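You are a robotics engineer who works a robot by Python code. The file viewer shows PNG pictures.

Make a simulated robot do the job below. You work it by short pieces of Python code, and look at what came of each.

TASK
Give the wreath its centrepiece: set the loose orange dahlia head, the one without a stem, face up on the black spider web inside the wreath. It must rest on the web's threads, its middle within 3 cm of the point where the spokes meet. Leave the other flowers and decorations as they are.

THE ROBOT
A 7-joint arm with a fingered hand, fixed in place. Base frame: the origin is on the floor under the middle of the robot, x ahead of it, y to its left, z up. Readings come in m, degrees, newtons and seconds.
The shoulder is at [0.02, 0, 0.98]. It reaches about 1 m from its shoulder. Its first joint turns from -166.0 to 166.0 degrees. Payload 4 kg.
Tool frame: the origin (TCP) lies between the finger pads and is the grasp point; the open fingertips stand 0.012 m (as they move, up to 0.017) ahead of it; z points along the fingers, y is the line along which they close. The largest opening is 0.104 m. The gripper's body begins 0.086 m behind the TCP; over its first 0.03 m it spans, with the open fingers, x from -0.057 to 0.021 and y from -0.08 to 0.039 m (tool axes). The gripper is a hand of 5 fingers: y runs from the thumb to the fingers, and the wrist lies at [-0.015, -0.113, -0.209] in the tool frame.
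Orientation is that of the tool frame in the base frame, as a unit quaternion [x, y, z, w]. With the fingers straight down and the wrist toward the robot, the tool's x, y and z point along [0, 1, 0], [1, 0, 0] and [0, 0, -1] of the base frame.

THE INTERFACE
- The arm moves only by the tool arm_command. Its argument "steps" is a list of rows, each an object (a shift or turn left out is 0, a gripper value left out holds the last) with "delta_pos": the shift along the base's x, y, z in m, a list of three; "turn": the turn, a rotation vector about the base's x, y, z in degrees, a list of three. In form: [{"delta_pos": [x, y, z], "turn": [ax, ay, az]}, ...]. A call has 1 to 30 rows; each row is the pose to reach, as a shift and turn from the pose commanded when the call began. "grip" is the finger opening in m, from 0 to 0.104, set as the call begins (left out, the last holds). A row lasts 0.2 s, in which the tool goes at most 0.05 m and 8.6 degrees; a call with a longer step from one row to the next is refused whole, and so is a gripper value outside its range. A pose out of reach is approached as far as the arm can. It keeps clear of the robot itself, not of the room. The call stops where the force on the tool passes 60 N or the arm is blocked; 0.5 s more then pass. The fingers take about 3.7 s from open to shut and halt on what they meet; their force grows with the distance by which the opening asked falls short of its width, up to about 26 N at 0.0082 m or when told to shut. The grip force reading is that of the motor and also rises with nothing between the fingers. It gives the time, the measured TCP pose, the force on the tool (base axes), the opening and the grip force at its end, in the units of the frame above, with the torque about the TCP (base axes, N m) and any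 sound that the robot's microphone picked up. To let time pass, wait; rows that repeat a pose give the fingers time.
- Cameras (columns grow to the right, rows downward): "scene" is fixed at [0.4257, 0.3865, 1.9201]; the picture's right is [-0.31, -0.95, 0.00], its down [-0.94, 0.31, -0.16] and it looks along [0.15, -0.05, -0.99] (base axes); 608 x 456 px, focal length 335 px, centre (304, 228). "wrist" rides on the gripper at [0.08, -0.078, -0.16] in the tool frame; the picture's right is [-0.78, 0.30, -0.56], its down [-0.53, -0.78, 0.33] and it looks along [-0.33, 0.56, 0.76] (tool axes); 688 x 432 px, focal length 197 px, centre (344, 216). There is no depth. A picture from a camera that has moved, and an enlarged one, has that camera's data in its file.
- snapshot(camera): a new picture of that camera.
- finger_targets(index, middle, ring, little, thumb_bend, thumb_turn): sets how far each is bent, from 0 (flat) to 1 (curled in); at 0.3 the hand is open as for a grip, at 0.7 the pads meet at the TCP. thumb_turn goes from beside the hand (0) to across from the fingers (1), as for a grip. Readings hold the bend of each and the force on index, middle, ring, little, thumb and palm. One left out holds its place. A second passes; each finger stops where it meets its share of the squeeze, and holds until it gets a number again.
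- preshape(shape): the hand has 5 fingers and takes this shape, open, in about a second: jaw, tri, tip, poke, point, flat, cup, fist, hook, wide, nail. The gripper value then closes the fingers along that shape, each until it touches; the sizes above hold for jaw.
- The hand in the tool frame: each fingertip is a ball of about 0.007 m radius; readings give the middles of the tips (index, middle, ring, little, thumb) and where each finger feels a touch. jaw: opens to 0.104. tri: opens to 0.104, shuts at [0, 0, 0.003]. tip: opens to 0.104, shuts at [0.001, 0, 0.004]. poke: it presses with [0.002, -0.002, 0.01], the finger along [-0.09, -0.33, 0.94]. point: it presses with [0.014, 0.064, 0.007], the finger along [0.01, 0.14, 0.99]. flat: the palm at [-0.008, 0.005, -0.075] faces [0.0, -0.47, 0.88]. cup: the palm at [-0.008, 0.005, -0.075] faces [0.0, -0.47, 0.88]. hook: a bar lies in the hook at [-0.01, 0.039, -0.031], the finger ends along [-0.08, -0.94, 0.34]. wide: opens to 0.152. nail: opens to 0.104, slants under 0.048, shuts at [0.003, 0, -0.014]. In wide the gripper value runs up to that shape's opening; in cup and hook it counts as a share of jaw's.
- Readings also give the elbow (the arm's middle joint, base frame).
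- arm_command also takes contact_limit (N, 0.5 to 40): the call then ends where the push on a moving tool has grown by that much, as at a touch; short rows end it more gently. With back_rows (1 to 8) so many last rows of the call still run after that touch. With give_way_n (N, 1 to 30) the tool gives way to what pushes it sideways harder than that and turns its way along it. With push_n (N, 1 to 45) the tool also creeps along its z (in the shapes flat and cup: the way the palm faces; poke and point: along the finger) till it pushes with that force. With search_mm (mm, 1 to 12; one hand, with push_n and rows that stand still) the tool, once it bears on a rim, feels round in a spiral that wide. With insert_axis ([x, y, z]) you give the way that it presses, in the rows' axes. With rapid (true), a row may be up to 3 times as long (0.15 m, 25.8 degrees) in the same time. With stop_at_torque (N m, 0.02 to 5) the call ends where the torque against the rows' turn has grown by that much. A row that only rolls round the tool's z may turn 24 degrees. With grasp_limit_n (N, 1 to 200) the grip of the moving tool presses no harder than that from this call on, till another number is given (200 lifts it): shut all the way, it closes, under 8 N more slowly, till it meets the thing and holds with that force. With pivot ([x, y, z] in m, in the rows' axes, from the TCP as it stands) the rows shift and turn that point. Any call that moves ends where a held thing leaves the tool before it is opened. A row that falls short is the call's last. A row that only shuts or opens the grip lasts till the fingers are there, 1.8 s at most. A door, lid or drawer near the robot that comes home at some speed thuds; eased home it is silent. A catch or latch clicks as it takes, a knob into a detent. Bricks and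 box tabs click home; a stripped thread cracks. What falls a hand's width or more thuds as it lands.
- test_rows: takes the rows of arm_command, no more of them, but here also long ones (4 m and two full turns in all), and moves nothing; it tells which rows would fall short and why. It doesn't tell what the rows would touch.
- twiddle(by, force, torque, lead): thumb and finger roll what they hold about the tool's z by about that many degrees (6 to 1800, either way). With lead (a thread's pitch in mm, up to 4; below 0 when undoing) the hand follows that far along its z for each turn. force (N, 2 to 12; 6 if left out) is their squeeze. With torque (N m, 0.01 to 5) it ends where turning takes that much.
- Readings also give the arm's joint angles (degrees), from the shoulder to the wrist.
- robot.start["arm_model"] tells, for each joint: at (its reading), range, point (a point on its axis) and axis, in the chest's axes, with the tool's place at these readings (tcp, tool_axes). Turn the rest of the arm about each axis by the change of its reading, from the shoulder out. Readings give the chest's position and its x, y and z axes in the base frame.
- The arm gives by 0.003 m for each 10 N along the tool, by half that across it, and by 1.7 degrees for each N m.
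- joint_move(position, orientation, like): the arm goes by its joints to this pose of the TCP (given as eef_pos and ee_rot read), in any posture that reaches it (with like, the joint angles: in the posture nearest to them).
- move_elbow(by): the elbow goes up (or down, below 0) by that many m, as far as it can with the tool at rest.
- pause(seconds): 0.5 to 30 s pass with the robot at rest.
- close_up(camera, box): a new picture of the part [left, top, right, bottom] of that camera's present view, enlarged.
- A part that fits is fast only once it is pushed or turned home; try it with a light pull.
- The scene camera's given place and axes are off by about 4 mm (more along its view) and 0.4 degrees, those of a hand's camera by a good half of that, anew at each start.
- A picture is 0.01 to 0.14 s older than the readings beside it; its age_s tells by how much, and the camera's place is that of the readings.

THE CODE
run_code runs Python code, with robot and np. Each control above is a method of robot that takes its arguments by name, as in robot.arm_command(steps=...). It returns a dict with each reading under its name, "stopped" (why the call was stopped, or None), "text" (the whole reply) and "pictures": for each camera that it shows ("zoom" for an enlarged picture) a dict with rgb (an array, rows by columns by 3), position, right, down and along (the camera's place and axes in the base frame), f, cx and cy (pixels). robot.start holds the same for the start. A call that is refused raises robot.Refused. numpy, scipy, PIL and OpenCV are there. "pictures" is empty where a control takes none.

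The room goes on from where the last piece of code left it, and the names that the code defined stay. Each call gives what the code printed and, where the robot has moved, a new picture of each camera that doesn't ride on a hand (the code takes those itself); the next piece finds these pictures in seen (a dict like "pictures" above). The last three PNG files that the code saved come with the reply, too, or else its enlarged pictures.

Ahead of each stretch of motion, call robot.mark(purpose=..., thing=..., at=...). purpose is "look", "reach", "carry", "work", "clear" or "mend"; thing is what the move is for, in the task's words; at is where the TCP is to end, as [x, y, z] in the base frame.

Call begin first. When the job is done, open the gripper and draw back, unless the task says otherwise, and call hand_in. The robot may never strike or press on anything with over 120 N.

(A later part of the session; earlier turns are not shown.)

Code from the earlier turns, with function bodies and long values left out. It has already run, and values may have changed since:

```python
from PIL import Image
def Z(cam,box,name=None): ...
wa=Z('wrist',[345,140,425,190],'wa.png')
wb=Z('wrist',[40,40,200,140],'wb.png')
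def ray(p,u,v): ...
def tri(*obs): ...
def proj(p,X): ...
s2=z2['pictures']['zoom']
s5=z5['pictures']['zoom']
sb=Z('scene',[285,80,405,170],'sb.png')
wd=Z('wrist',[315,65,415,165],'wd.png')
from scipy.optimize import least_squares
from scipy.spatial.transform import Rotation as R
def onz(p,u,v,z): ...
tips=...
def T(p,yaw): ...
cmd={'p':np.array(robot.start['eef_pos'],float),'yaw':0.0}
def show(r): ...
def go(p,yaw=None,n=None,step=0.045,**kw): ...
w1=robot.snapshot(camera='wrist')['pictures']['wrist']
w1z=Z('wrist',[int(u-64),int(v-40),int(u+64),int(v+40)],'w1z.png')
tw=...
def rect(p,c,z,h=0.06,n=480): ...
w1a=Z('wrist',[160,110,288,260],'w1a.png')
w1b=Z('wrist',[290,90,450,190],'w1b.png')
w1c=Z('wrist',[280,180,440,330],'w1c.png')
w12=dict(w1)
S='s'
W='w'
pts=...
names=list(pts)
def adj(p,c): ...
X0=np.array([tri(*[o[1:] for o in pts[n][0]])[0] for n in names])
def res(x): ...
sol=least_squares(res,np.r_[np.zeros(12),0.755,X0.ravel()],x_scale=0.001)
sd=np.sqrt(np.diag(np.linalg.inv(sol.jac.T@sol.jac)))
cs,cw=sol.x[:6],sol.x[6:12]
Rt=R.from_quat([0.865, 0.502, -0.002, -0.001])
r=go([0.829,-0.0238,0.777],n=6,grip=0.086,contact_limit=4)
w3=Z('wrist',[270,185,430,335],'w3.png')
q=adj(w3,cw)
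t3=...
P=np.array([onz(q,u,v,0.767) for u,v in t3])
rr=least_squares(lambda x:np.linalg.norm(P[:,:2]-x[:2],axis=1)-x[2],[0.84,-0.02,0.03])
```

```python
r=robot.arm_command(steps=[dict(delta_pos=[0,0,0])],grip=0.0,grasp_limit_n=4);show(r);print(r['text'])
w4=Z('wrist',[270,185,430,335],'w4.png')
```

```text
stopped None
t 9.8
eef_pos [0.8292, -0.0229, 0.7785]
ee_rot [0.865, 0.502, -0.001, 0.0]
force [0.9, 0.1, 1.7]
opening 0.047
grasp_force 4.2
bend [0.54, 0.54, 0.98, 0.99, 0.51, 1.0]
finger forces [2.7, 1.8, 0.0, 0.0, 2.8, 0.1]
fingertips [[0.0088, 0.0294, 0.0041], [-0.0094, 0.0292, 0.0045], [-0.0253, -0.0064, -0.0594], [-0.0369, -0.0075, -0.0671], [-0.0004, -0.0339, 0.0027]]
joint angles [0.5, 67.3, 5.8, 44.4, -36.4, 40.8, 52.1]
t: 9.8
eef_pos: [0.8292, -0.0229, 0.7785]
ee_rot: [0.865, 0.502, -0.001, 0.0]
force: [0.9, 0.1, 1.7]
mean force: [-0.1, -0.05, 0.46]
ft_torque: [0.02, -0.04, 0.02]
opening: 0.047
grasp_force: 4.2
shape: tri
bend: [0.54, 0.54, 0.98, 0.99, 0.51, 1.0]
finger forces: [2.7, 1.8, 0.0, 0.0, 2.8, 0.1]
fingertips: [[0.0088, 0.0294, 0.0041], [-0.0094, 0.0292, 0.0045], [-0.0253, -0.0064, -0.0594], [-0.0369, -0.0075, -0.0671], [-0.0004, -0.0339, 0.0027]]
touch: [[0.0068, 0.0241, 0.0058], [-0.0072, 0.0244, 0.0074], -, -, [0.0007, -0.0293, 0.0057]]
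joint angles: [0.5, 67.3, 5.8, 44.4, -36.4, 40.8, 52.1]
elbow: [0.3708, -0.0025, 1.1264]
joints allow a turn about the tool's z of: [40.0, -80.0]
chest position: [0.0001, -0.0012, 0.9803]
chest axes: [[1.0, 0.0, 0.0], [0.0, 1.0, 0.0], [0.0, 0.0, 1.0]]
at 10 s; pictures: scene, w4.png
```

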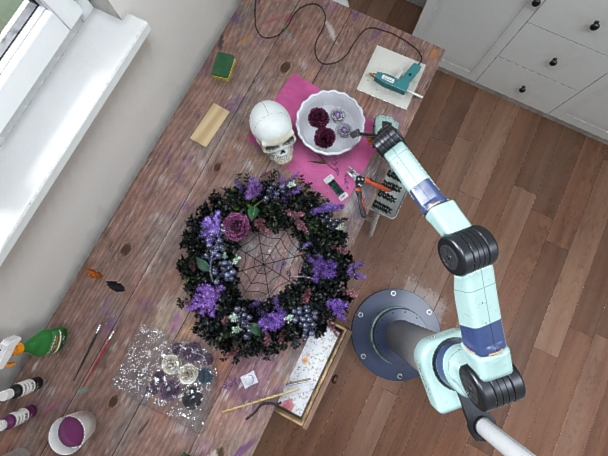

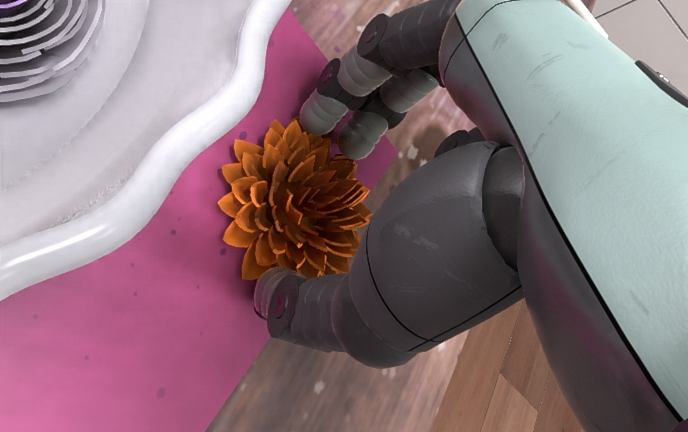

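```python
robot.mark(purpose='carry',thing='loose orange dahlia head',at=[0.521,0.493,0.792])
grasp=r
r=go([0.829,-0.0238,0.805],n=5);print(r['text'])
w5=Z('wrist',[270,185,430,335],'w5.png')
for uv in[(155,190),(140,105),(290,80),(400,45),(470,125),(405,286),(380,350),(300,377),(160,400),(150,260)]:
    P=onz(adj(s2,cs),*uv,0.84);print(uv,(P[:2]-[0.52,0.493]).round(3))
```

```text
t: 11.0
eef_pos: [0.8299, -0.0235, 0.8028]
ee_rot: [0.865, 0.502, -0.001, 0.0]
force: [0.8, -0.1, 0.2]
ft_torque: [0.02, 0.02, 0.01]
opening: 0.0282
grasp_force: 0.1
shape: tri
bend: [0.6, 0.6, 0.97, 0.97, 0.58, 1.0]
finger forces: [0.0, 0.0, 0.0, 0.1, 0.1, 0.0]
fingertips: [[0.0077, 0.0205, 0.0037], [-0.0093, 0.0204, 0.0041], [-0.025, -0.0063, -0.0575], [-0.0355, -0.0084, -0.0638], [-0.0002, -0.0248, 0.003]]
joint angles: [0.8, 65.7, 6.5, 43.5, -35.6, 43.0, 50.3]
elbow: [0.3656, -0.0028, 1.1356]
joints allow a turn about the tool's z of: [40.0, -80.0]
chest position: [0.0001, -0.0012, 0.9803]
chest axes: [[1.0, 0.0, 0.0], [0.0, 1.0, 0.0], [0.0, 0.0, 1.0]]
stopped in row 5: the held thing left the tool; the commanded pose is now the measured one
(155, 190) [0.038 0.057]
(140, 105) [0.093 0.051]
(290, 80) [ 0.078 -0.044]
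(400, 45) [ 0.078 -0.118]
(470, 125) [ 0.015 -0.144]
(405, 286) [-0.069 -0.074]
(380, 350) [-0.102 -0.047]
(300, 377) [-0.102  0.005]
(160, 400) [-0.088  0.092]
(150, 260) [-0.003  0.073]
at 12 s; pictures: scene, w5.png
```

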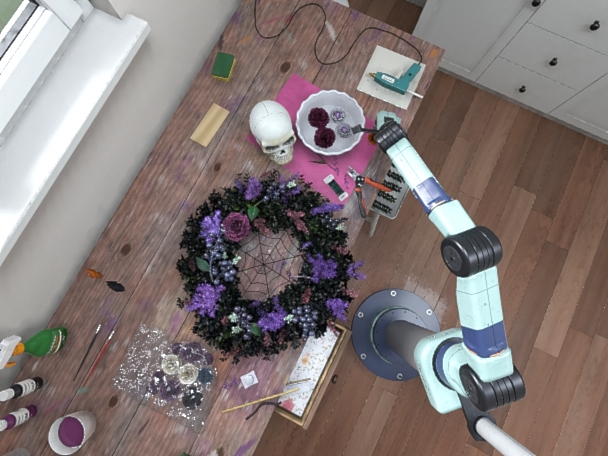

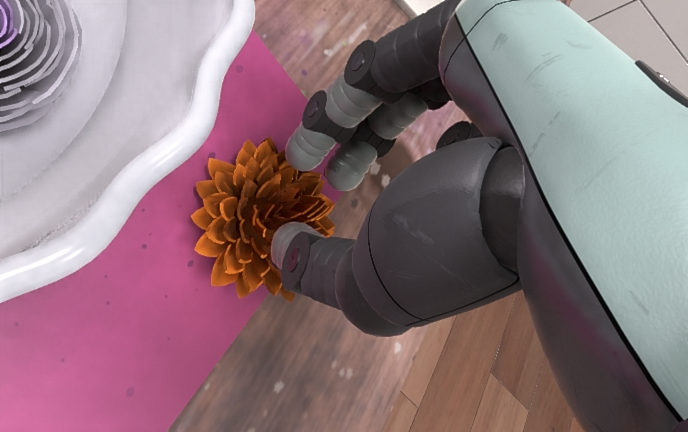

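```python
q=adj(w5,cw)
t5=[(269,137),(247,139),(209,157),(195,183),(191,215),(194,249),(211,285),(241,299),(293,302),(334,203),(335,228)]
P=np.array([onz(q,u,v,0.767) for u,v in t5])
rr=least_squares(lambda x:np.linalg.norm(P[:,:2]-x[:2],axis=1)-x[2],[0.84,-0.02,0.03]);print(rr.x)
Image.fromarray(np.hstack([rect(adj(p,cw),[0.828,-0.024],0.766) for p in(w1z,w3,w5)])).save('rect.png')
s6=Z('scene',[82,262,110,283],'s6.png')
```

```text
[ 0.82823935 -0.02478097  0.03244448]
at 12 s; pictures: rect.png, s6.png
```

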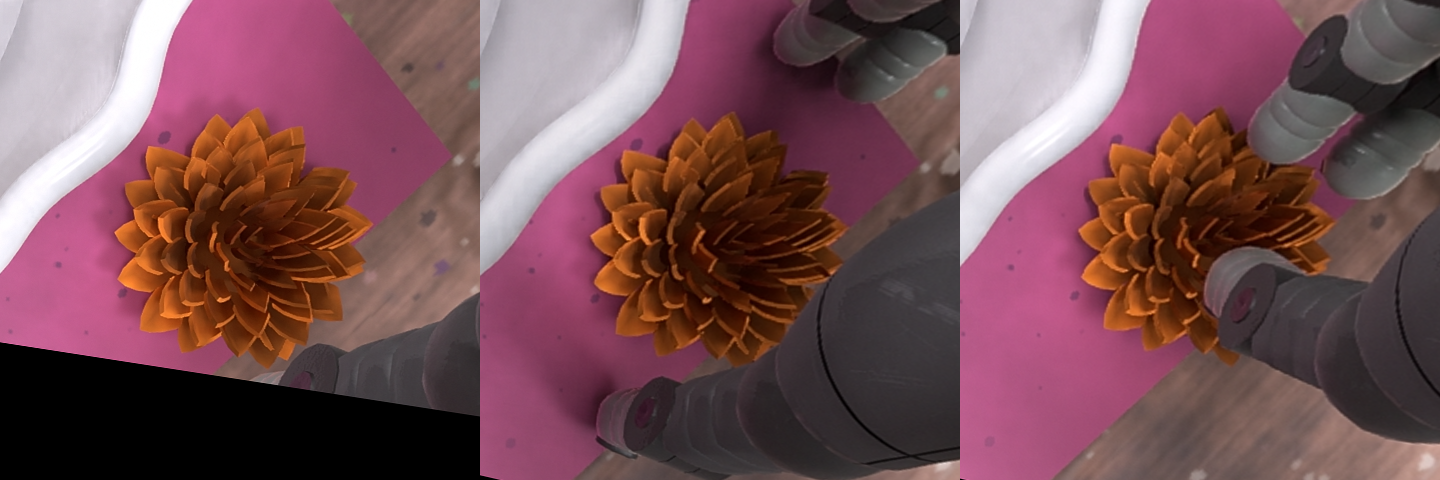

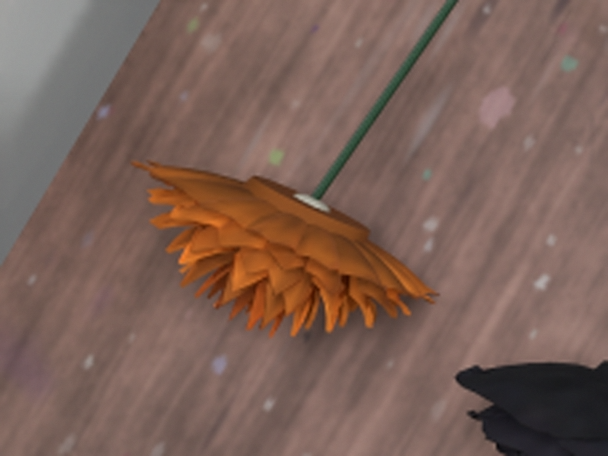

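```python
robot.mark(purpose='mend',thing='loose orange dahlia head',at=[0.830,-0.0255,0.772])
p0=cmd['p'].copy();tgt=np.array([0.8298,-0.0258])
ax=np.array([0.5,0.866,0])*-1.2
zs=[0.8025,0.802,0.801,0.800,0.798,0.796,0.793,0.789,0.785,0.781,0.778,0.776,0.7745,0.7735,0.7725,0.7715,0.7705,0.7695,0.7685,0.7675,0.7665,0.7655,0.7645]
rows=[]
for i,z in enumerate(zs):
    k=min(1,(i+1)/6)
    rows.append(dict(delta_pos=[*((tgt-p0[:2])*k).tolist(),float(z-p0[2])],turn=(ax*k).tolist()))
r=robot.arm_command(steps=rows,grip=0.08,contact_limit=2.5);print(r['text'])
w6=Z('wrist',[270,185,430,335],'w6.png')
```

```text
t: 15.9
eef_pos: [0.8294, -0.0274, 0.7722]
ee_rot: [0.865, 0.502, 0.003, 0.006]
force: [-0.5, 0.2, 1.5]
ft_torque: [0.02, 0.02, 0.01]
opening: 0.0797
grasp_force: 0.1
shape: tri
bend: [0.4, 0.39, 0.95, 0.96, 0.39, 0.98]
finger forces: [0.0, 0.1, 0.0, 0.0, 0.7, 0.0]
fingertips: [[0.0092, 0.0457, 0.0042], [-0.009, 0.047, 0.0045], [-0.0247, -0.0071, -0.0558], [-0.0353, -0.0083, -0.0631], [0.0, -0.0479, 0.0029]]
touch: [-, -, -, -, [0.003, -0.0532, 0.0116]]
joint angles: [0.3, 67.5, 4.6, 45.0, -36.4, 39.1, 52.9]
elbow: [0.3719, -0.0019, 1.1229]
joints allow a turn about the tool's z of: [40.0, -80.0]
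chest position: [0.0001, -0.0012, 0.9803]
chest axes: [[1.0, 0.0, 0.0], [0.0, 1.0, 0.0], [0.0, 0.0, 1.0]]
stopped in row 18: the force on the tool changed by as much as was asked; the commanded pose now lies on the row's line, as far along as the tool got
at 16 s; pictures: scene, w6.png
```

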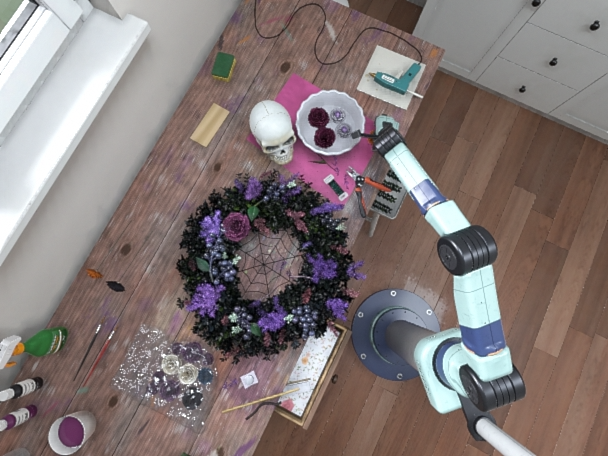

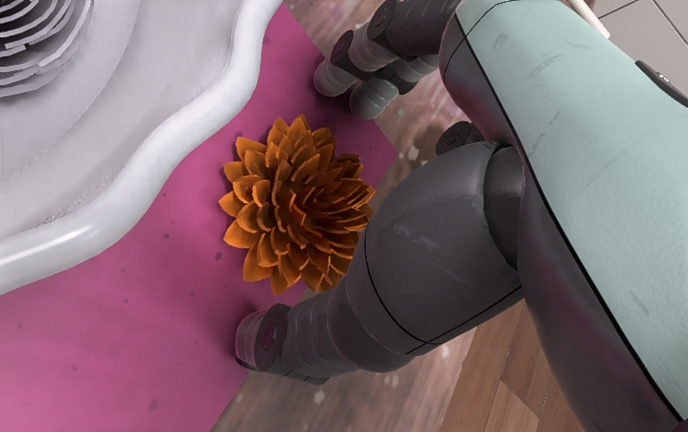

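```python
q=adj(w6,cw)
t6=[(303,114),(279,117),(237,138),(223,166),(218,203),(223,241),(243,280),(275,295),(327,128)]
P=np.array([onz(q,u,v,0.766) for u,v in t6])
rr=least_squares(lambda x:np.linalg.norm(P[:,:2]-x[:2],axis=1)-0.0322,[0.83,-0.02]);print(rr.x)
off=R.from_quat(r['ee_rot']).inv().apply(np.r_[rr.x[:2],0.766]-r['eef_pos']);print(off)
dx=float(np.clip(off[0],-0.002,0.002))
d=[0.5*dx,0.866*dx,0.0005]
r=robot.arm_command(steps=[dict(delta_pos=d)]*8,grip=0.0,grasp_limit_n=3);print(r['text'])
w7=Z('wrist',[270,185,430,335],'w7.png')
```

```text
[ 0.82852006 -0.02635398]
[ 0.00047683 -0.00136584  0.00618187]
t: 18.8
eef_pos: [0.8299, -0.0263, 0.7734]
ee_rot: [0.865, 0.502, 0.004, 0.006]
force: [-0.1, -0.2, 2.7]
mean force: [0.32, -0.05, 2.65]
ft_torque: [0.05, 0.06, 0.0]
opening: 0.0524
grasp_force: 3.0
shape: tri
bend: [0.51, 0.52, 0.98, 0.99, 0.48, 1.0]
finger forces: [1.7, 1.2, 0.0, 0.0, 4.1, 0.0]
fingertips: [[0.0094, 0.0308, 0.0042], [-0.0089, 0.0317, 0.0035], [-0.0258, -0.0061, -0.0596], [-0.0364, -0.0066, -0.0659], [0.0003, -0.0367, 0.0033]]
touch: [[0.0075, 0.0274, 0.0078], [-0.0078, 0.0266, 0.006], -, -, [0.0012, -0.0334, 0.0084]]
joint angles: [0.2, 67.4, 4.5, 45.2, -36.4, 39.1, 53.0]
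elbow: [0.3716, 0.0006, 1.1239]
joints allow a turn about the tool's z of: [40.0, -80.0]
chest position: [0.0, -0.0012, 0.9803]
chest axes: [[1.0, 0.0, 0.0001], [0.0, 1.0, 0.0], [-0.0001, 0.0, 1.0]]
at 19 s; pictures: scene, w7.png
```

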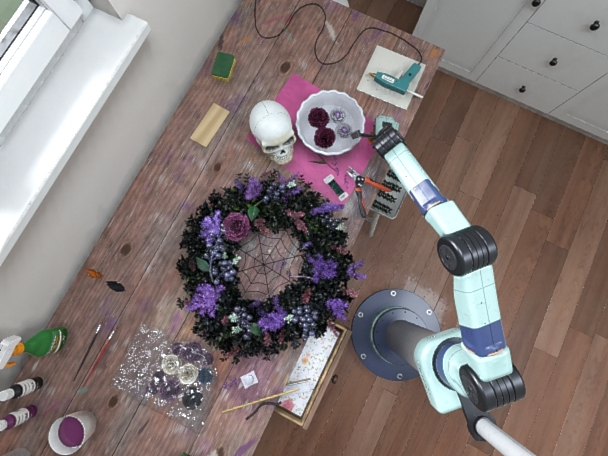

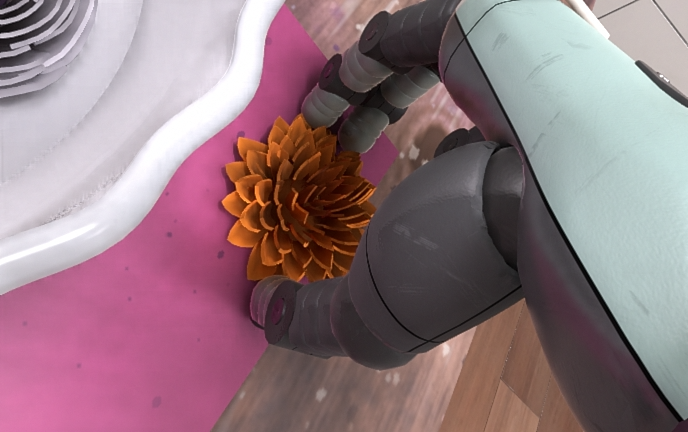

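```python
robot.mark(purpose='carry',thing='loose orange dahlia head',at=[0.521,0.493,0.789])
r=robot.arm_command(steps=[dict(delta_pos=[0,0,z]) for z in(0.001,0.003,0.005,0.008)]);print(r['text'])
w8=Z('wrist',[270,185,430,335],'w8.png')
```

```text
t: 20.2
eef_pos: [0.83, -0.0252, 0.7821]
ee_rot: [0.865, 0.502, 0.003, 0.006]
force: [0.2, -0.5, 1.4]
ft_torque: [0.01, 0.0, -0.02]
opening: 0.0454
grasp_force: 3.1
shape: tri
bend: [0.55, 0.54, 0.98, 0.99, 0.5, 1.0]
finger forces: [0.9, 0.8, 0.0, 0.0, 1.8, 0.0]
fingertips: [[0.0072, 0.026, 0.0037], [-0.0092, 0.0283, 0.0042], [-0.0258, -0.0061, -0.0596], [-0.0364, -0.0066, -0.0659], [0.0015, -0.0319, 0.0032]]
touch: [[0.0055, 0.0213, 0.0061], [-0.0068, 0.0222, 0.0051], -, -, [-0.0003, -0.0276, 0.0067]]
joint angles: [0.2, 66.7, 4.6, 45.3, -36.2, 39.5, 52.6]
elbow: [0.3705, -0.0014, 1.1297]
joints allow a turn about the tool's z of: [40.0, -80.0]
chest position: [0.0001, -0.0012, 0.9803]
chest axes: [[1.0, 0.0, 0.0], [0.0, 1.0, 0.0], [0.0, 0.0, 1.0]]
at 20 s; pictures: scene, w8.png
```

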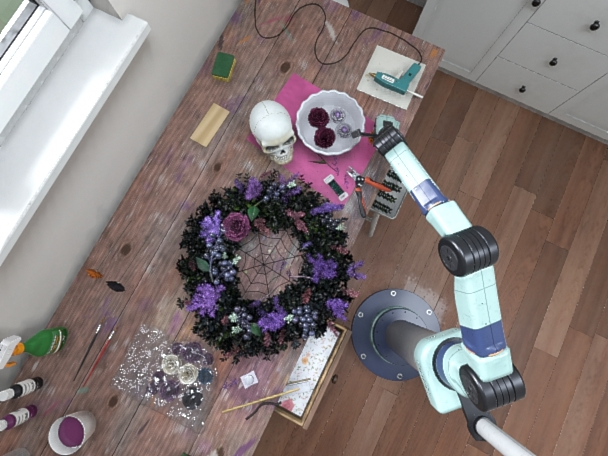

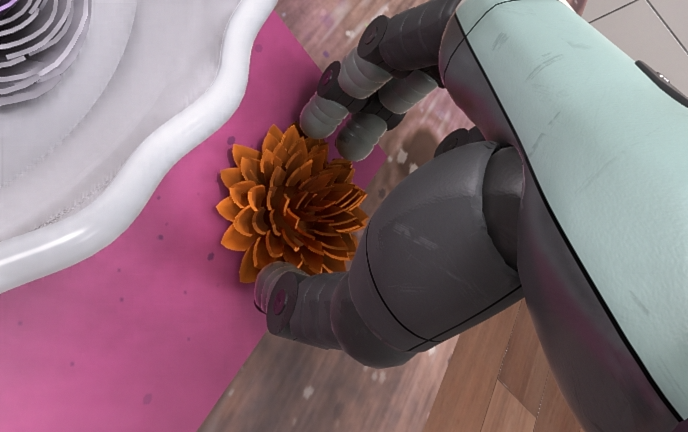

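```python
robot.mark(purpose='mend',thing='loose orange dahlia head',at=[0.830,-0.0255,0.782])
r=robot.pause(seconds=0.6);print(r['text'])
w9=Z('wrist',[300,200,400,280],'w9.png')
```

```text
t: 20.8
eef_pos: [0.8301, -0.0251, 0.7823]
ee_rot: [0.865, 0.502, 0.004, 0.006]
force: [-0.4, -1.0, 1.7]
mean force: [0.09, 0.24, 1.03]
ft_torque: [-0.02, 0.03, -0.05]
opening: 0.0449
grasp_force: 3.2
shape: tri
bend: [0.55, 0.54, 0.98, 0.99, 0.52, 1.0]
finger forces: [1.0, 1.2, 0.1, 0.0, 2.3, 0.0]
fingertips: [[0.0072, 0.026, 0.0037], [-0.0092, 0.0283, 0.0042], [-0.0258, -0.0061, -0.0596], [-0.0364, -0.0066, -0.0659], [0.0015, -0.0319, 0.0032]]
touch: [[0.0058, 0.0225, 0.0055], [-0.0068, 0.0222, 0.0063], -, -, [0.0, -0.027, 0.0058]]
joint angles: [0.2, 66.7, 4.6, 45.3, -36.2, 39.6, 52.6]
elbow: [0.3705, -0.0014, 1.1297]
chest position: [0.0001, -0.0012, 0.9803]
chest axes: [[1.0, 0.0, 0.0], [0.0, 1.0, 0.0], [0.0, 0.0, 1.0]]
at 21 s; pictures: scene, w9.png
```

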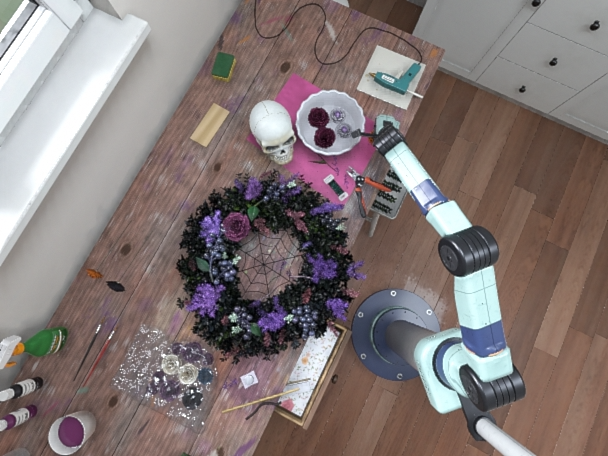

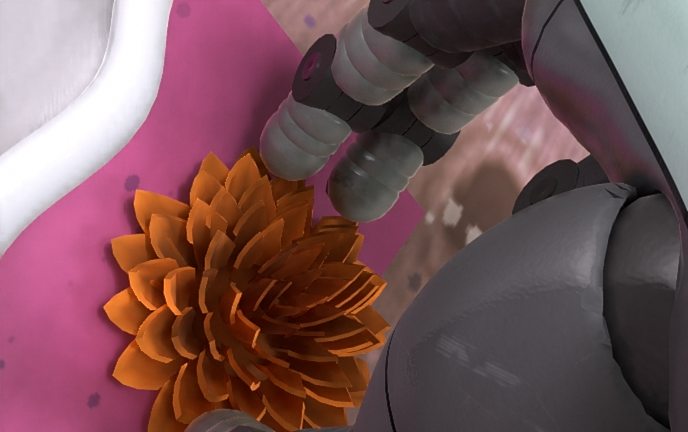

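```python
robot.mark(purpose='mend',thing='loose orange dahlia head',at=[0.829,-0.026,0.765])
r=robot.preshape(shape='nail');print(r['text'])
w10=Z('wrist',[270,185,430,335],'w10.png')
```

```text
t: 21.8
eef_pos: [0.83, -0.0251, 0.7816]
ee_rot: [0.865, 0.502, 0.004, 0.006]
force: [0.3, 0.0, 0.0]
ft_torque: [0.04, -0.03, 0.01]
opening: 0.1003
grasp_force: 0.0
shape: nail
bend: [0.31, 0.91, 0.96, 0.97, 0.31, 0.97]
finger forces: [0.0, 0.0, 0.1, 0.0, 0.0, 0.0]
fingertips: [[0.001, 0.0572, 0.0031], [-0.0091, -0.004, -0.0437], [-0.0252, -0.0072, -0.0568], [-0.0353, -0.0083, -0.0627], [0.0001, -0.0588, 0.0023]]
joint angles: [0.2, 66.7, 4.6, 45.3, -36.2, 39.5, 52.7]
elbow: [0.3705, -0.0014, 1.1297]
chest position: [0.0001, -0.0012, 0.9803]
chest axes: [[1.0, 0.0, 0.0], [0.0, 1.0, 0.0], [0.0, 0.0, 1.0]]
at 22 s; pictures: scene, w10.png
```

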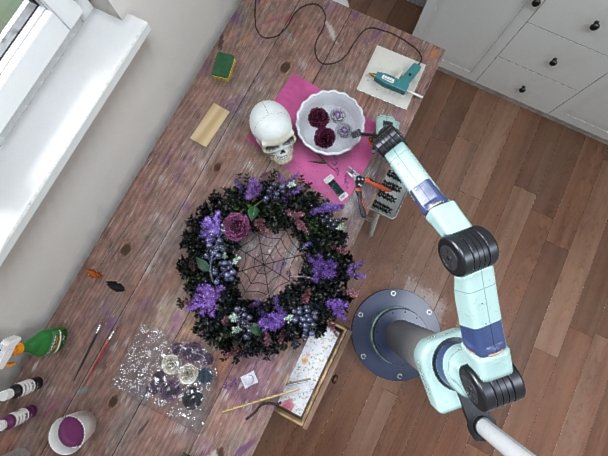

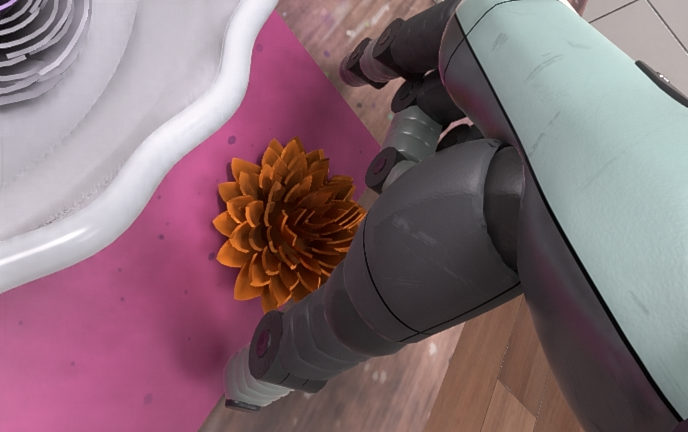

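```python
def fitc(p,l,z=0.766):
    P=np.array([onz(adj(p,cw),u,v,z) for u,v in l])
    rr=least_squares(lambda x:np.linalg.norm(P[:,:2]-x[:2],axis=1)-0.0322,[0.83,-0.02]);return rr.x,rr.fun.round(4)
c,f=fitc(w10,[(298,138),(274,137),(232,158),(218,184),(212,221),(217,262),(235,299),(264,313),(323,148),(353,176)]);print(c,f)
Rt=R.from_quat(r['ee_rot']);off=Rt.inv().apply(np.r_[c,0.766]-r['eef_pos']);print(off)
d=Rt.apply([off[0]-0.0015,off[1]+0.001,0]);d[2]=0;print(d)
r=robot.arm_command(steps=[dict(delta_pos=(d*min(1,k/4)).tolist()) for k in range(1,7)],grip=0.066,grasp_limit_n=200);print(r['text'])
w11=Z('wrist',[270,185,430,335],'w11.png')
```

```text
[ 0.82163037 -0.02554216] [-0.0001 -0.0001  0.0005 -0.0001 -0.0005  0.0003  0.0016 -0.0004  0.0001
  0.0012]
[-0.00455007 -0.00727143  0.01549289]
[-0.0084461  -0.00214204  0.        ]
t: 23.8
eef_pos: [0.8218, -0.028, 0.7803]
ee_rot: [0.865, 0.502, 0.004, 0.006]
force: [-0.1, -0.1, 0.4]
mean force: [0.2, 0.02, 0.99]
ft_torque: [0.01, -0.04, 0.03]
opening: 0.0714
grasp_force: 8.9
shape: nail
bend: [0.49, 0.97, 0.99, 1.0, 0.5, 1.0]
finger forces: [0.0, 0.0, 0.1, 0.1, 0.0, 0.1]
fingertips: [[-0.0001, 0.0329, 0.0041], [-0.0088, -0.004, -0.0527], [-0.0248, -0.0066, -0.0609], [-0.0366, -0.0067, -0.066], [-0.0006, -0.0323, 0.0004]]
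joint angles: [0.3, 65.3, 4.1, 48.0, -36.5, 38.2, 53.5]
elbow: [0.3653, -0.0019, 1.1373]
joints allow a turn about the tool's z of: [40.0, -80.0]
chest position: [0.0001, -0.0012, 0.9803]
chest axes: [[1.0, 0.0, 0.0], [0.0, 1.0, 0.0], [0.0, 0.0, 1.0]]
stopped in row 6: the held thing left the tool; the commanded pose is now the measured one
at 24 s; pictures: scene, w11.png
```

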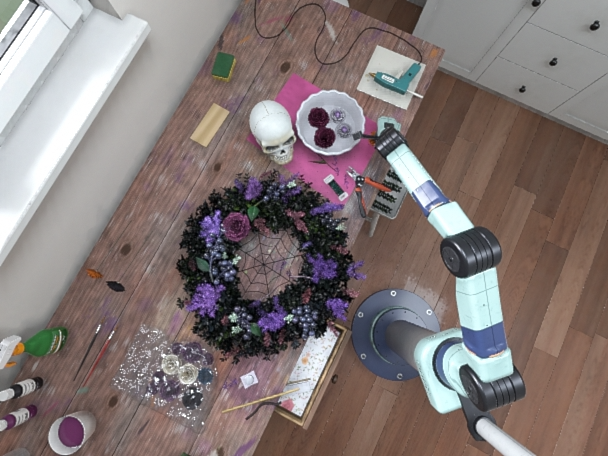

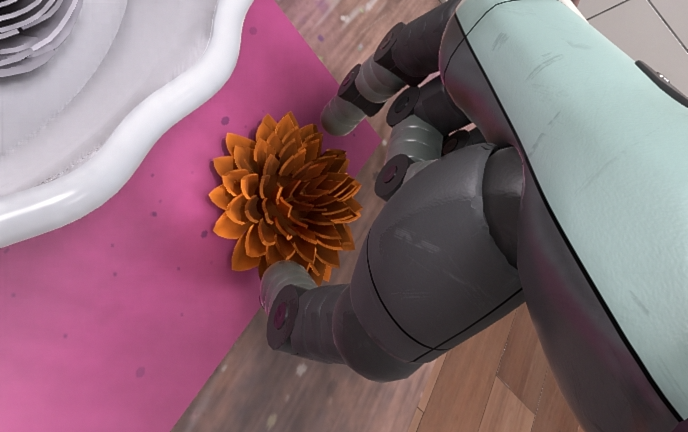

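```python
c,f=fitc(w11,[(291,111),(267,113),(227,133),(213,158),(208,195),(213,233),(232,270),(314,124),(346,151),(361,183),(362,207),(354,249),(326,283)]);print(c,f)
Rt=R.from_quat(r['ee_rot']);off=Rt.inv().apply(np.r_[c,0.766]-r['eef_pos']);print(off)
a=Z('wrist',[328,195,388,240],'a.png')
b=Z('wrist',[300,268,360,313],'b.png')
s7=Z('scene',[355,108,415,153],'s7.png')
for p,f in((a,r['fingertips'][0]),(b,r['fingertips'][4])):
    X=np.array(r['eef_pos'])+Rt.apply(f);q=adj(p,cw)
    print(proj(q,X),[(proj(q,X+Rt.apply(v*0.007))-proj(q,X)).round() for v in np.eye(3)])
```

```text
[ 0.82428729 -0.02678778] [ 0.0011  0.      0.0006  0.0002 -0.0003  0.0007  0.002  -0.0005  0.001
  0.0014  0.0001  0.0001  0.0004]
[0.00227367 0.00135224 0.01432299]
[245.29418518 310.11345423] [array([-48., -32.]), array([ 18., -49.]), array([-34.,  17.])]
[338.28274603 164.1785594 ] [array([-61., -32.]), array([ 25., -71.]), array([-36.,   4.])]
at 24 s; pictures: a.png, b.png, s7.png
```

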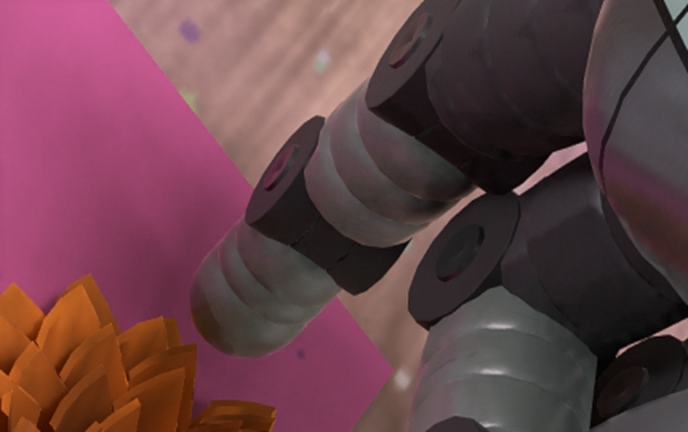

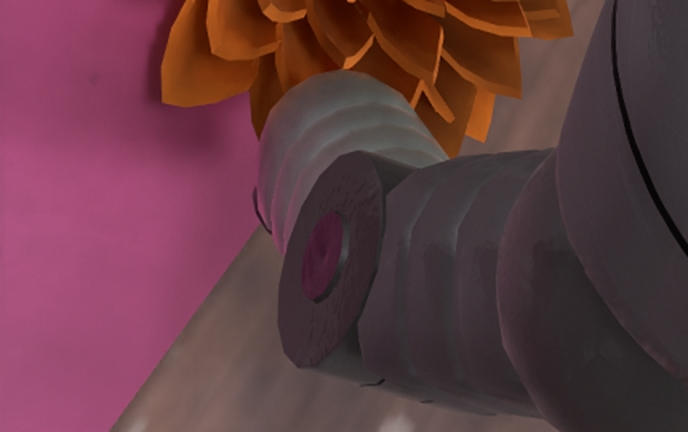

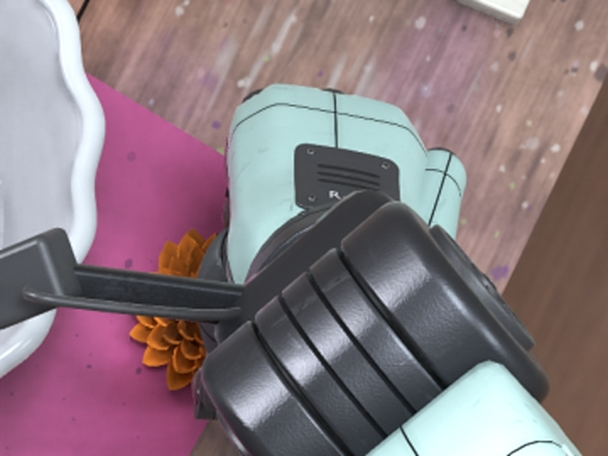

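```python
d=Rt.apply([off[0]-0.001,off[1],0]);d[2]=0.005
r=robot.arm_command(steps=[dict(delta_pos=(d*min(1,k/2)).tolist()) for k in range(1,6)],grip=0.05,grasp_limit_n=5);print(r['text'])
w12=Z('wrist',[270,185,430,335],'w12.png')
```

```text
t: 25.4
eef_pos: [0.8249, -0.0284, 0.7855]
ee_rot: [0.865, 0.502, 0.004, 0.006]
force: [-0.2, 0.8, -0.3]
mean force: [0.11, -0.03, 0.21]
ft_torque: [0.02, 0.0, -0.03]
opening: 0.0522
grasp_force: 6.0
shape: nail
bend: [0.6, 0.94, 0.96, 0.97, 0.38, 1.0]
finger forces: [0.0, 0.0, 0.1, 0.0, 0.1, 0.1]
fingertips: [[0.0006, 0.0302, -0.0111], [-0.0084, -0.004, -0.0494], [-0.0248, -0.0079, -0.0564], [-0.0361, -0.0081, -0.0629], [0.0005, -0.0324, -0.0114]]
joint angles: [0.4, 65.3, 4.3, 47.3, -36.2, 38.9, 52.9]
elbow: [0.3653, -0.0019, 1.1373]
joints allow a turn about the tool's z of: [40.0, -80.0]
chest position: [0.0001, -0.0012, 0.9803]
chest axes: [[1.0, 0.0, 0.0], [0.0, 1.0, 0.0], [0.0, 0.0, 1.0]]
at 25 s; pictures: scene, w12.png
```

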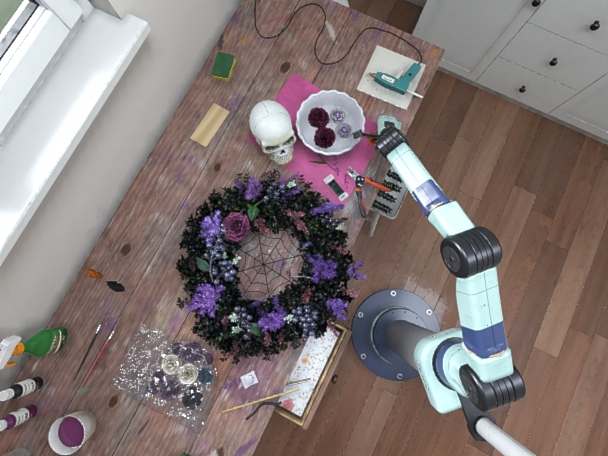

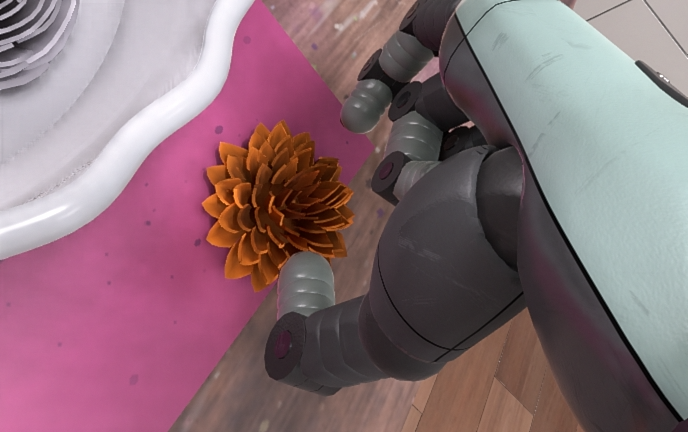

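```python
Rt=R.from_quat(r['ee_rot']);E=np.array(r['eef_pos'])
def intool(u,v,x,p=w12):
    o,d=ray(adj(p,cw),u,v);o=Rt.inv().apply(o-E);d=Rt.inv().apply(d);return o+d*(x-o[0])/d[0]
for x in(0.007,0.009,0.011):
  for nm,uv,tip in(('thumb w6',(268,340),(-0.0479,0.0029)),('thumb w7',(279,312),(-0.0367,0.0033)),('thumb w11',(283,314),(-0.0323,0.0004)),('thumb now',(283,345),(-0.0324,-0.0114)),('index w11',(349,80),(0.0329,0.0041)),('index now',(371,63),(0.0302,-0.0111))):
    J=intool(*uv,x);v=np.array(tip)-J[1:];print(x,nm,J.round(4),np.linalg.norm(v).round(4),np.degrees(np.arctan2(v[0],v[1])).round())
c,f=fitc(w12,[(282,120),(260,122),(219,142),(206,168),(201,203),(206,240),(225,278),(254,293),(306,133),(338,159),(352,190),(355,214),(346,257)]);print(c,f)
off=Rt.inv().apply(np.r_[c,0.766]-E);print(off)
a=Z('wrist',[305,190,405,265],'a.png')
b=Z('wrist',[295,255,375,315],'b.png')
```

```text
0.007 thumb w6 [ 0.007  -0.0522 -0.0169] 0.0203 12.0
0.007 thumb w7 [ 0.007  -0.0448 -0.0176] 0.0224 21.0
0.007 thumb w11 [ 0.007  -0.0454 -0.0202] 0.0244 32.0
0.007 thumb now [ 0.007  -0.0534 -0.0257] 0.0254 56.0
0.007 index w11 [ 0.007   0.0409 -0.0094] 0.0157 -31.0
0.007 index now [ 0.007   0.0434 -0.0214] 0.0167 -52.0
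0.009 thumb w6 [ 0.009  -0.0529 -0.0208] 0.0243 12.0
0.009 thumb w7 [ 0.009  -0.0457 -0.0215] 0.0264 20.0
0.009 thumb w11 [ 0.009  -0.0463 -0.024 ] 0.0281 30.0
0.009 thumb now [ 0.009  -0.0541 -0.0294] 0.0281 50.0
0.009 index w11 [ 0.009   0.0377 -0.0135] 0.0183 -15.0
0.009 index now [ 0.009   0.0401 -0.0252] 0.0172 -35.0
0.011 thumb w6 [ 0.011  -0.0537 -0.0248] 0.0283 12.0
0.011 thumb w7 [ 0.011  -0.0466 -0.0254] 0.0304 19.0
0.011 thumb w11 [ 0.011  -0.0472 -0.0279] 0.032 28.0
0.011 thumb now [ 0.011  -0.0548 -0.0331] 0.0311 46.0
0.011 index w11 [ 0.011   0.0344 -0.0176] 0.0218 -4.0
0.011 index now [ 0.011   0.0368 -0.029 ] 0.0191 -20.0
[ 0.82401397 -0.02692306] [ 0.001   0.0001  0.001   0.0002 -0.0003  0.0004  0.0018  0.0003 -0.0008
  0.0009  0.001   0.0007  0.0003]
[ 0.00082535 -0.00178252  0.01947711]
at 25 s; pictures: a.png, b.png
```

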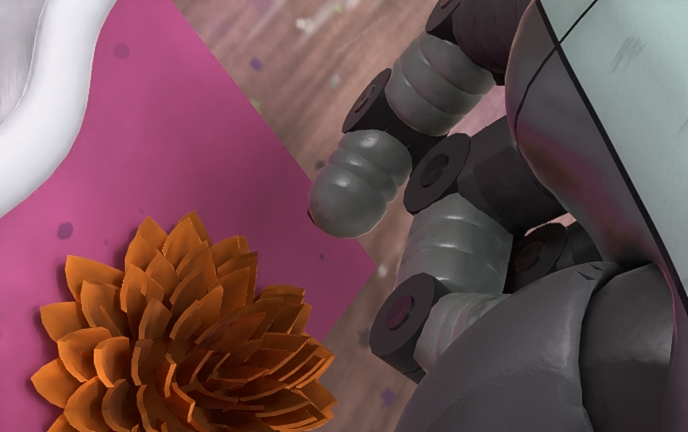

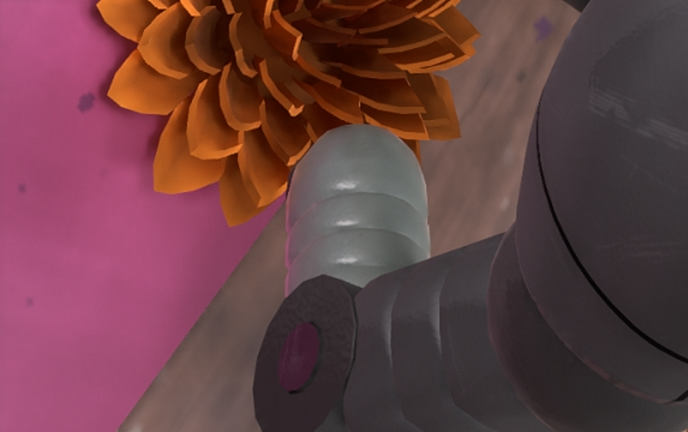

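```python
for x in(-0.002,0.0,0.001):
    print(x,'mid DIP',intool(400,310,x,a).round(4),'mid PIP',intool(434,171,x,a).round(4))
for x in(0.008,0.009,0.010):
    print(x,'idx DIP',intool(365,97,x,a).round(4),'idx PIP',intool(443,3,x,a).round(4))
for x in(0.002,0.004,0.006):print('nail corner',intool(309,214,x,a).round(4))
q=adj(a,cw);print(proj(q,E+Rt.apply(r['fingertips'][0])))
for uv in[(310,200),(345,238),(383,210),(320,228),(370,232)]:
    o,d=ray(q,*uv);print(np.linalg.norm(np.cross(E+Rt.apply(r['fingertips'][0])-o,d)).round(4))
```

```text
-0.002 mid DIP [-0.002   0.0011 -0.0355] mid PIP [-0.002   0.0279 -0.034 ]
0.0 mid DIP [ 0.     -0.0009 -0.0386] mid PIP [ 0.      0.0253 -0.0371]
0.001 mid DIP [ 0.001  -0.0018 -0.0401] mid PIP [ 0.001   0.024  -0.0387]
0.008 idx DIP [ 0.008   0.0425 -0.0218] idx PIP [ 0.008   0.0562 -0.0378]
0.009 idx DIP [ 0.009   0.0408 -0.0237] idx PIP [ 0.009   0.0543 -0.0395]
0.01 idx DIP [ 0.01    0.0392 -0.0257] idx PIP [ 0.01    0.0525 -0.0412]
nail corner [ 0.002   0.0271 -0.0045]
nail corner [ 0.004   0.0244 -0.0084]
nail corner [ 0.006   0.0217 -0.0124]
[341.3138025  193.43247626]
0.0057
0.0079
0.0079
0.0072
0.0085
at 25 s; pictures: none, as the robot has not moved
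```

```python
robot.mark(purpose='mend',thing='loose orange dahlia head',at=[0.824,-0.027,0.759])
d=np.r_[c-(E+Rt.apply([0.0005,-0.0011,0]))[:2],0];print(d)
ax=np.array([0.5,0.866,0])*0.8
zs=[0.782,0.777,0.772,0.768,0.766,0.7645,0.763,0.762,0.761,0.760,0.759,0.758,0.757]
rows=[dict(delta_pos=[*(d[:2]*min(1,(i+1)/3)).tolist(),float(z-E[2])],turn=(ax*min(1,(i+1)/3)).tolist()) for i,z in enumerate(zs)]
r=robot.arm_command(steps=rows,contact_limit=6);print(r['text'])
w13=Z('wrist',[280,190,420,320],'w13.png')
```

```text
[-0.00017909  0.00049714  0.        ]
t: 28.5
eef_pos: [0.8244, -0.0268, 0.7618]
ee_rot: [0.865, 0.502, -0.002, 0.0]
force: [-1.0, 0.3, 2.0]
ft_torque: [0.01, 0.03, 0.01]
opening: 0.0503
grasp_force: 0.2
shape: nail
bend: [0.58, 0.93, 0.95, 0.96, 0.38, 1.0]
finger forces: [1.5, 1.5, 0.1, 0.0, 2.0, 0.1]
fingertips: [[-0.0001, 0.0323, -0.012], [-0.0086, -0.0041, -0.0476], [-0.0252, -0.0072, -0.0547], [-0.0359, -0.0084, -0.0619], [0.0011, -0.0336, -0.013]]
touch: [[-0.0008, 0.0282, -0.0076], [-0.009, 0.0052, -0.0229], -, -, [-0.0015, -0.0302, -0.0033]]
joint angles: [0.3, 67.8, 4.3, 45.8, -35.8, 38.7, 52.7]
elbow: [0.3718, -0.0019, 1.1242]
joints allow a turn about the tool's z of: [40.0, -80.0]
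chest position: [0.0, -0.0012, 0.9803]
chest axes: [[1.0, 0.0, 0.0001], [0.0, 1.0, 0.0], [-0.0001, 0.0, 1.0]]
stopped in row 13: the force on the tool changed by as much as was asked; the commanded pose now lies on the row's line, as far along as the tool got
at 29 s; pictures: scene, w13.png
```

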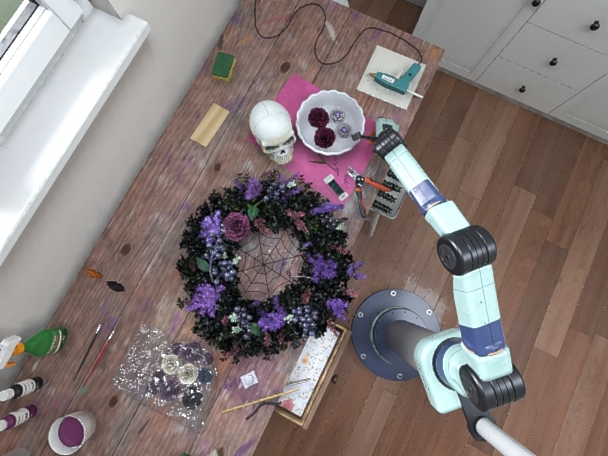

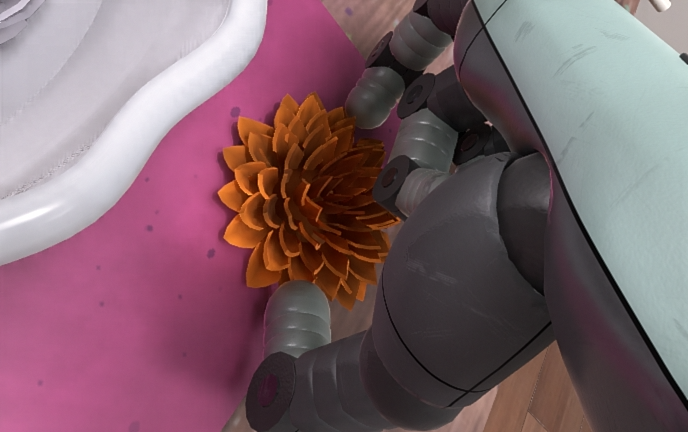

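```python
r=robot.arm_command(steps=[dict(delta_pos=[0,0,0])]*6,push_n=9);print(r['text'])
w14=Z('wrist',[280,190,420,320],'w14.png')
```

```text
t: 30.0
eef_pos: [0.8252, -0.0273, 0.7622]
ee_rot: [0.865, 0.502, 0.001, 0.001]
force: [1.1, 0.6, 8.6]
mean force: [-0.31, -0.32, 6.66]
ft_torque: [-0.08, 0.01, -0.01]
opening: 0.0498
grasp_force: 0.1
shape: nail
bend: [0.58, 0.93, 0.95, 0.96, 0.38, 1.0]
finger forces: [3.5, 5.1, 0.1, 0.0, 4.1, 0.0]
fingertips: [[-0.0001, 0.0323, -0.012], [-0.0086, -0.0041, -0.0476], [-0.0252, -0.0072, -0.0547], [-0.0359, -0.0084, -0.0619], [0.0011, -0.0336, -0.013]]
touch: [[-0.003, 0.0282, -0.0063], [-0.009, 0.0047, -0.0241], -, -, [-0.0028, -0.0286, -0.0048]]
joint angles: [0.2, 67.8, 4.0, 45.9, -35.9, 38.4, 53.0]
elbow: [0.3733, -0.0024, 1.1221]
joints allow a turn about the tool's z of: [40.0, -80.0]
chest position: [-0.0001, -0.0012, 0.9803]
chest axes: [[1.0, 0.0, 0.0002], [0.0, 1.0, 0.0], [-0.0002, 0.0, 1.0]]
at 30 s; pictures: scene, w14.png
```

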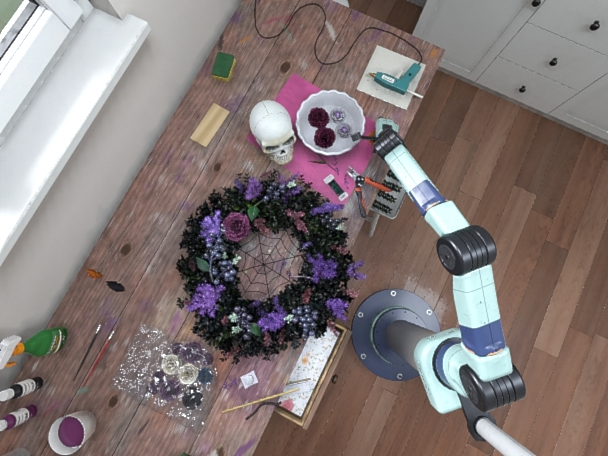

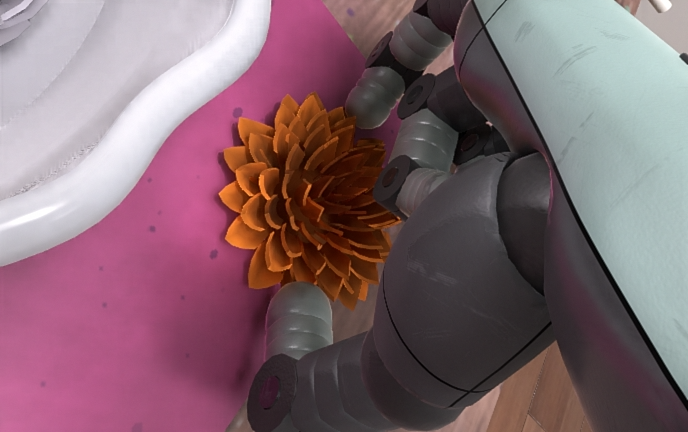

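```python
r=robot.finger_targets(middle=1.0,ring=1.0);print(r['text'])
w15=Z('wrist',[280,190,420,320],'w15.png')
```

```text
t: 31.3
eef_pos: [0.8254, -0.0271, 0.762]
ee_rot: [0.865, 0.502, 0.0, 0.001]
force: [-1.9, 0.4, 7.9]
mean force: [-0.74, 0.01, 8.56]
ft_torque: [0.02, 0.07, 0.0]
opening: 0.051
grasp_force: 6.2
shape: fingers
bend: [0.57, 0.94, 0.97, 0.96, 0.38, 1.0]
finger forces: [3.4, 2.0, 0.0, 0.0, 6.0, 0.1]
fingertips: [[0.0007, 0.0332, -0.0122], [-0.0093, -0.0046, -0.0477], [-0.025, -0.0072, -0.0582], [-0.0359, -0.0084, -0.0619], [0.0011, -0.0336, -0.013]]
touch: [[-0.0013, 0.0281, -0.0067], [-0.0086, 0.0055, -0.0246], -, -, [-0.003, -0.029, -0.0048]]
joint angles: [0.3, 67.9, 4.2, 45.7, -35.8, 38.5, 52.8]
elbow: [0.3722, -0.0009, 1.1245]
chest position: [-0.0001, -0.0012, 0.9803]
chest axes: [[1.0, 0.0, 0.0003], [0.0, 1.0, 0.0], [-0.0003, 0.0, 1.0]]
at 31 s; pictures: scene, w15.png
```

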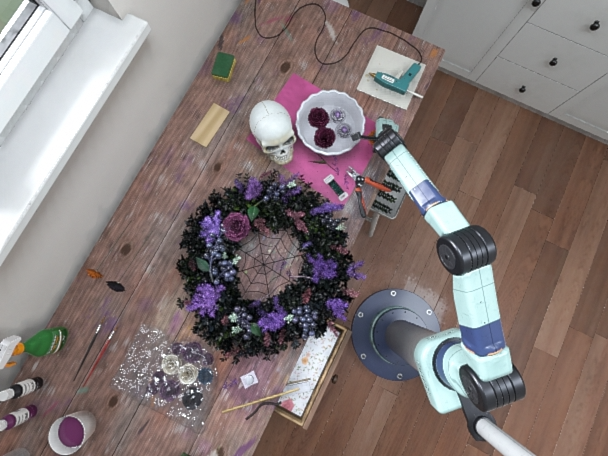

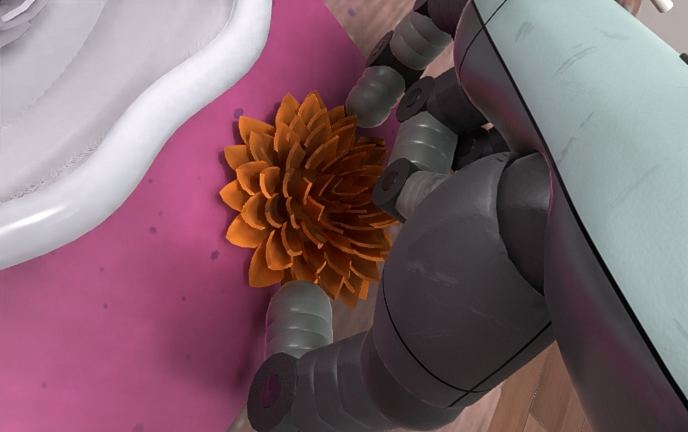

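```python
r=robot.arm_command(steps=[dict(delta_pos=[0,0,z]) for z in(0.002,0.004,0.006,0.007,0.007)]);print(r['text'])
w16=Z('wrist',[280,190,420,320],'w16.png')
```

```text
t: 32.6
eef_pos: [0.825, -0.0283, 0.7632]
ee_rot: [0.864, 0.503, -0.002, 0.0]
force: [0.1, -0.5, 1.5]
ft_torque: [-0.05, 0.0, -0.03]
opening: 0.0505
grasp_force: 2.0
shape: fingers
bend: [0.57, 0.94, 0.98, 0.96, 0.38, 1.0]
finger forces: [1.8, 0.1, 0.0, 0.1, 1.7, 0.1]
fingertips: [[0.0007, 0.0332, -0.0122], [-0.0091, -0.0064, -0.0481], [-0.0249, -0.008, -0.0599], [-0.0369, -0.0083, -0.0617], [0.0011, -0.0336, -0.013]]
touch: [[-0.0027, 0.0279, -0.0081], -, -, -, [-0.0036, -0.0278, -0.0031]]
joint angles: [0.3, 67.7, 4.1, 46.1, -35.7, 38.5, 52.7]
elbow: [0.37, -0.0007, 1.1243]
joints allow a turn about the tool's z of: [40.0, -80.0]
chest position: [0.0001, -0.0012, 0.9803]
chest axes: [[1.0, 0.0, 0.0], [0.0, 1.0, 0.0], [0.0, 0.0, 1.0]]
at 33 s; pictures: scene, w16.png
```

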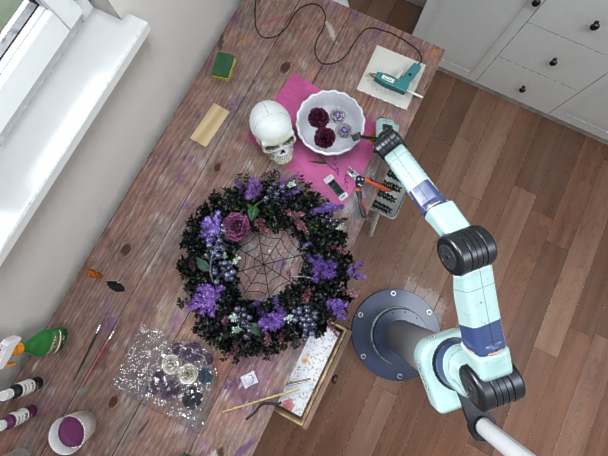

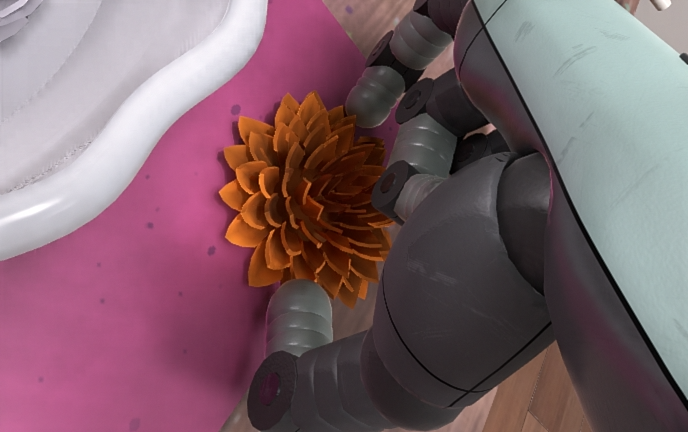

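```python
Image.fromarray(np.hstack([rect(adj(p,cw),[0.824,-0.027],0.766,h=0.05) for p in(w12,w15,w16)])).save('rect.png')
a=Z('wrist',[325,200,375,238],'a.png')
b=Z('wrist',[312,262,372,307],'b.png')
```

```text
at 33 s; pictures: rect.png, a.png, b.png
```

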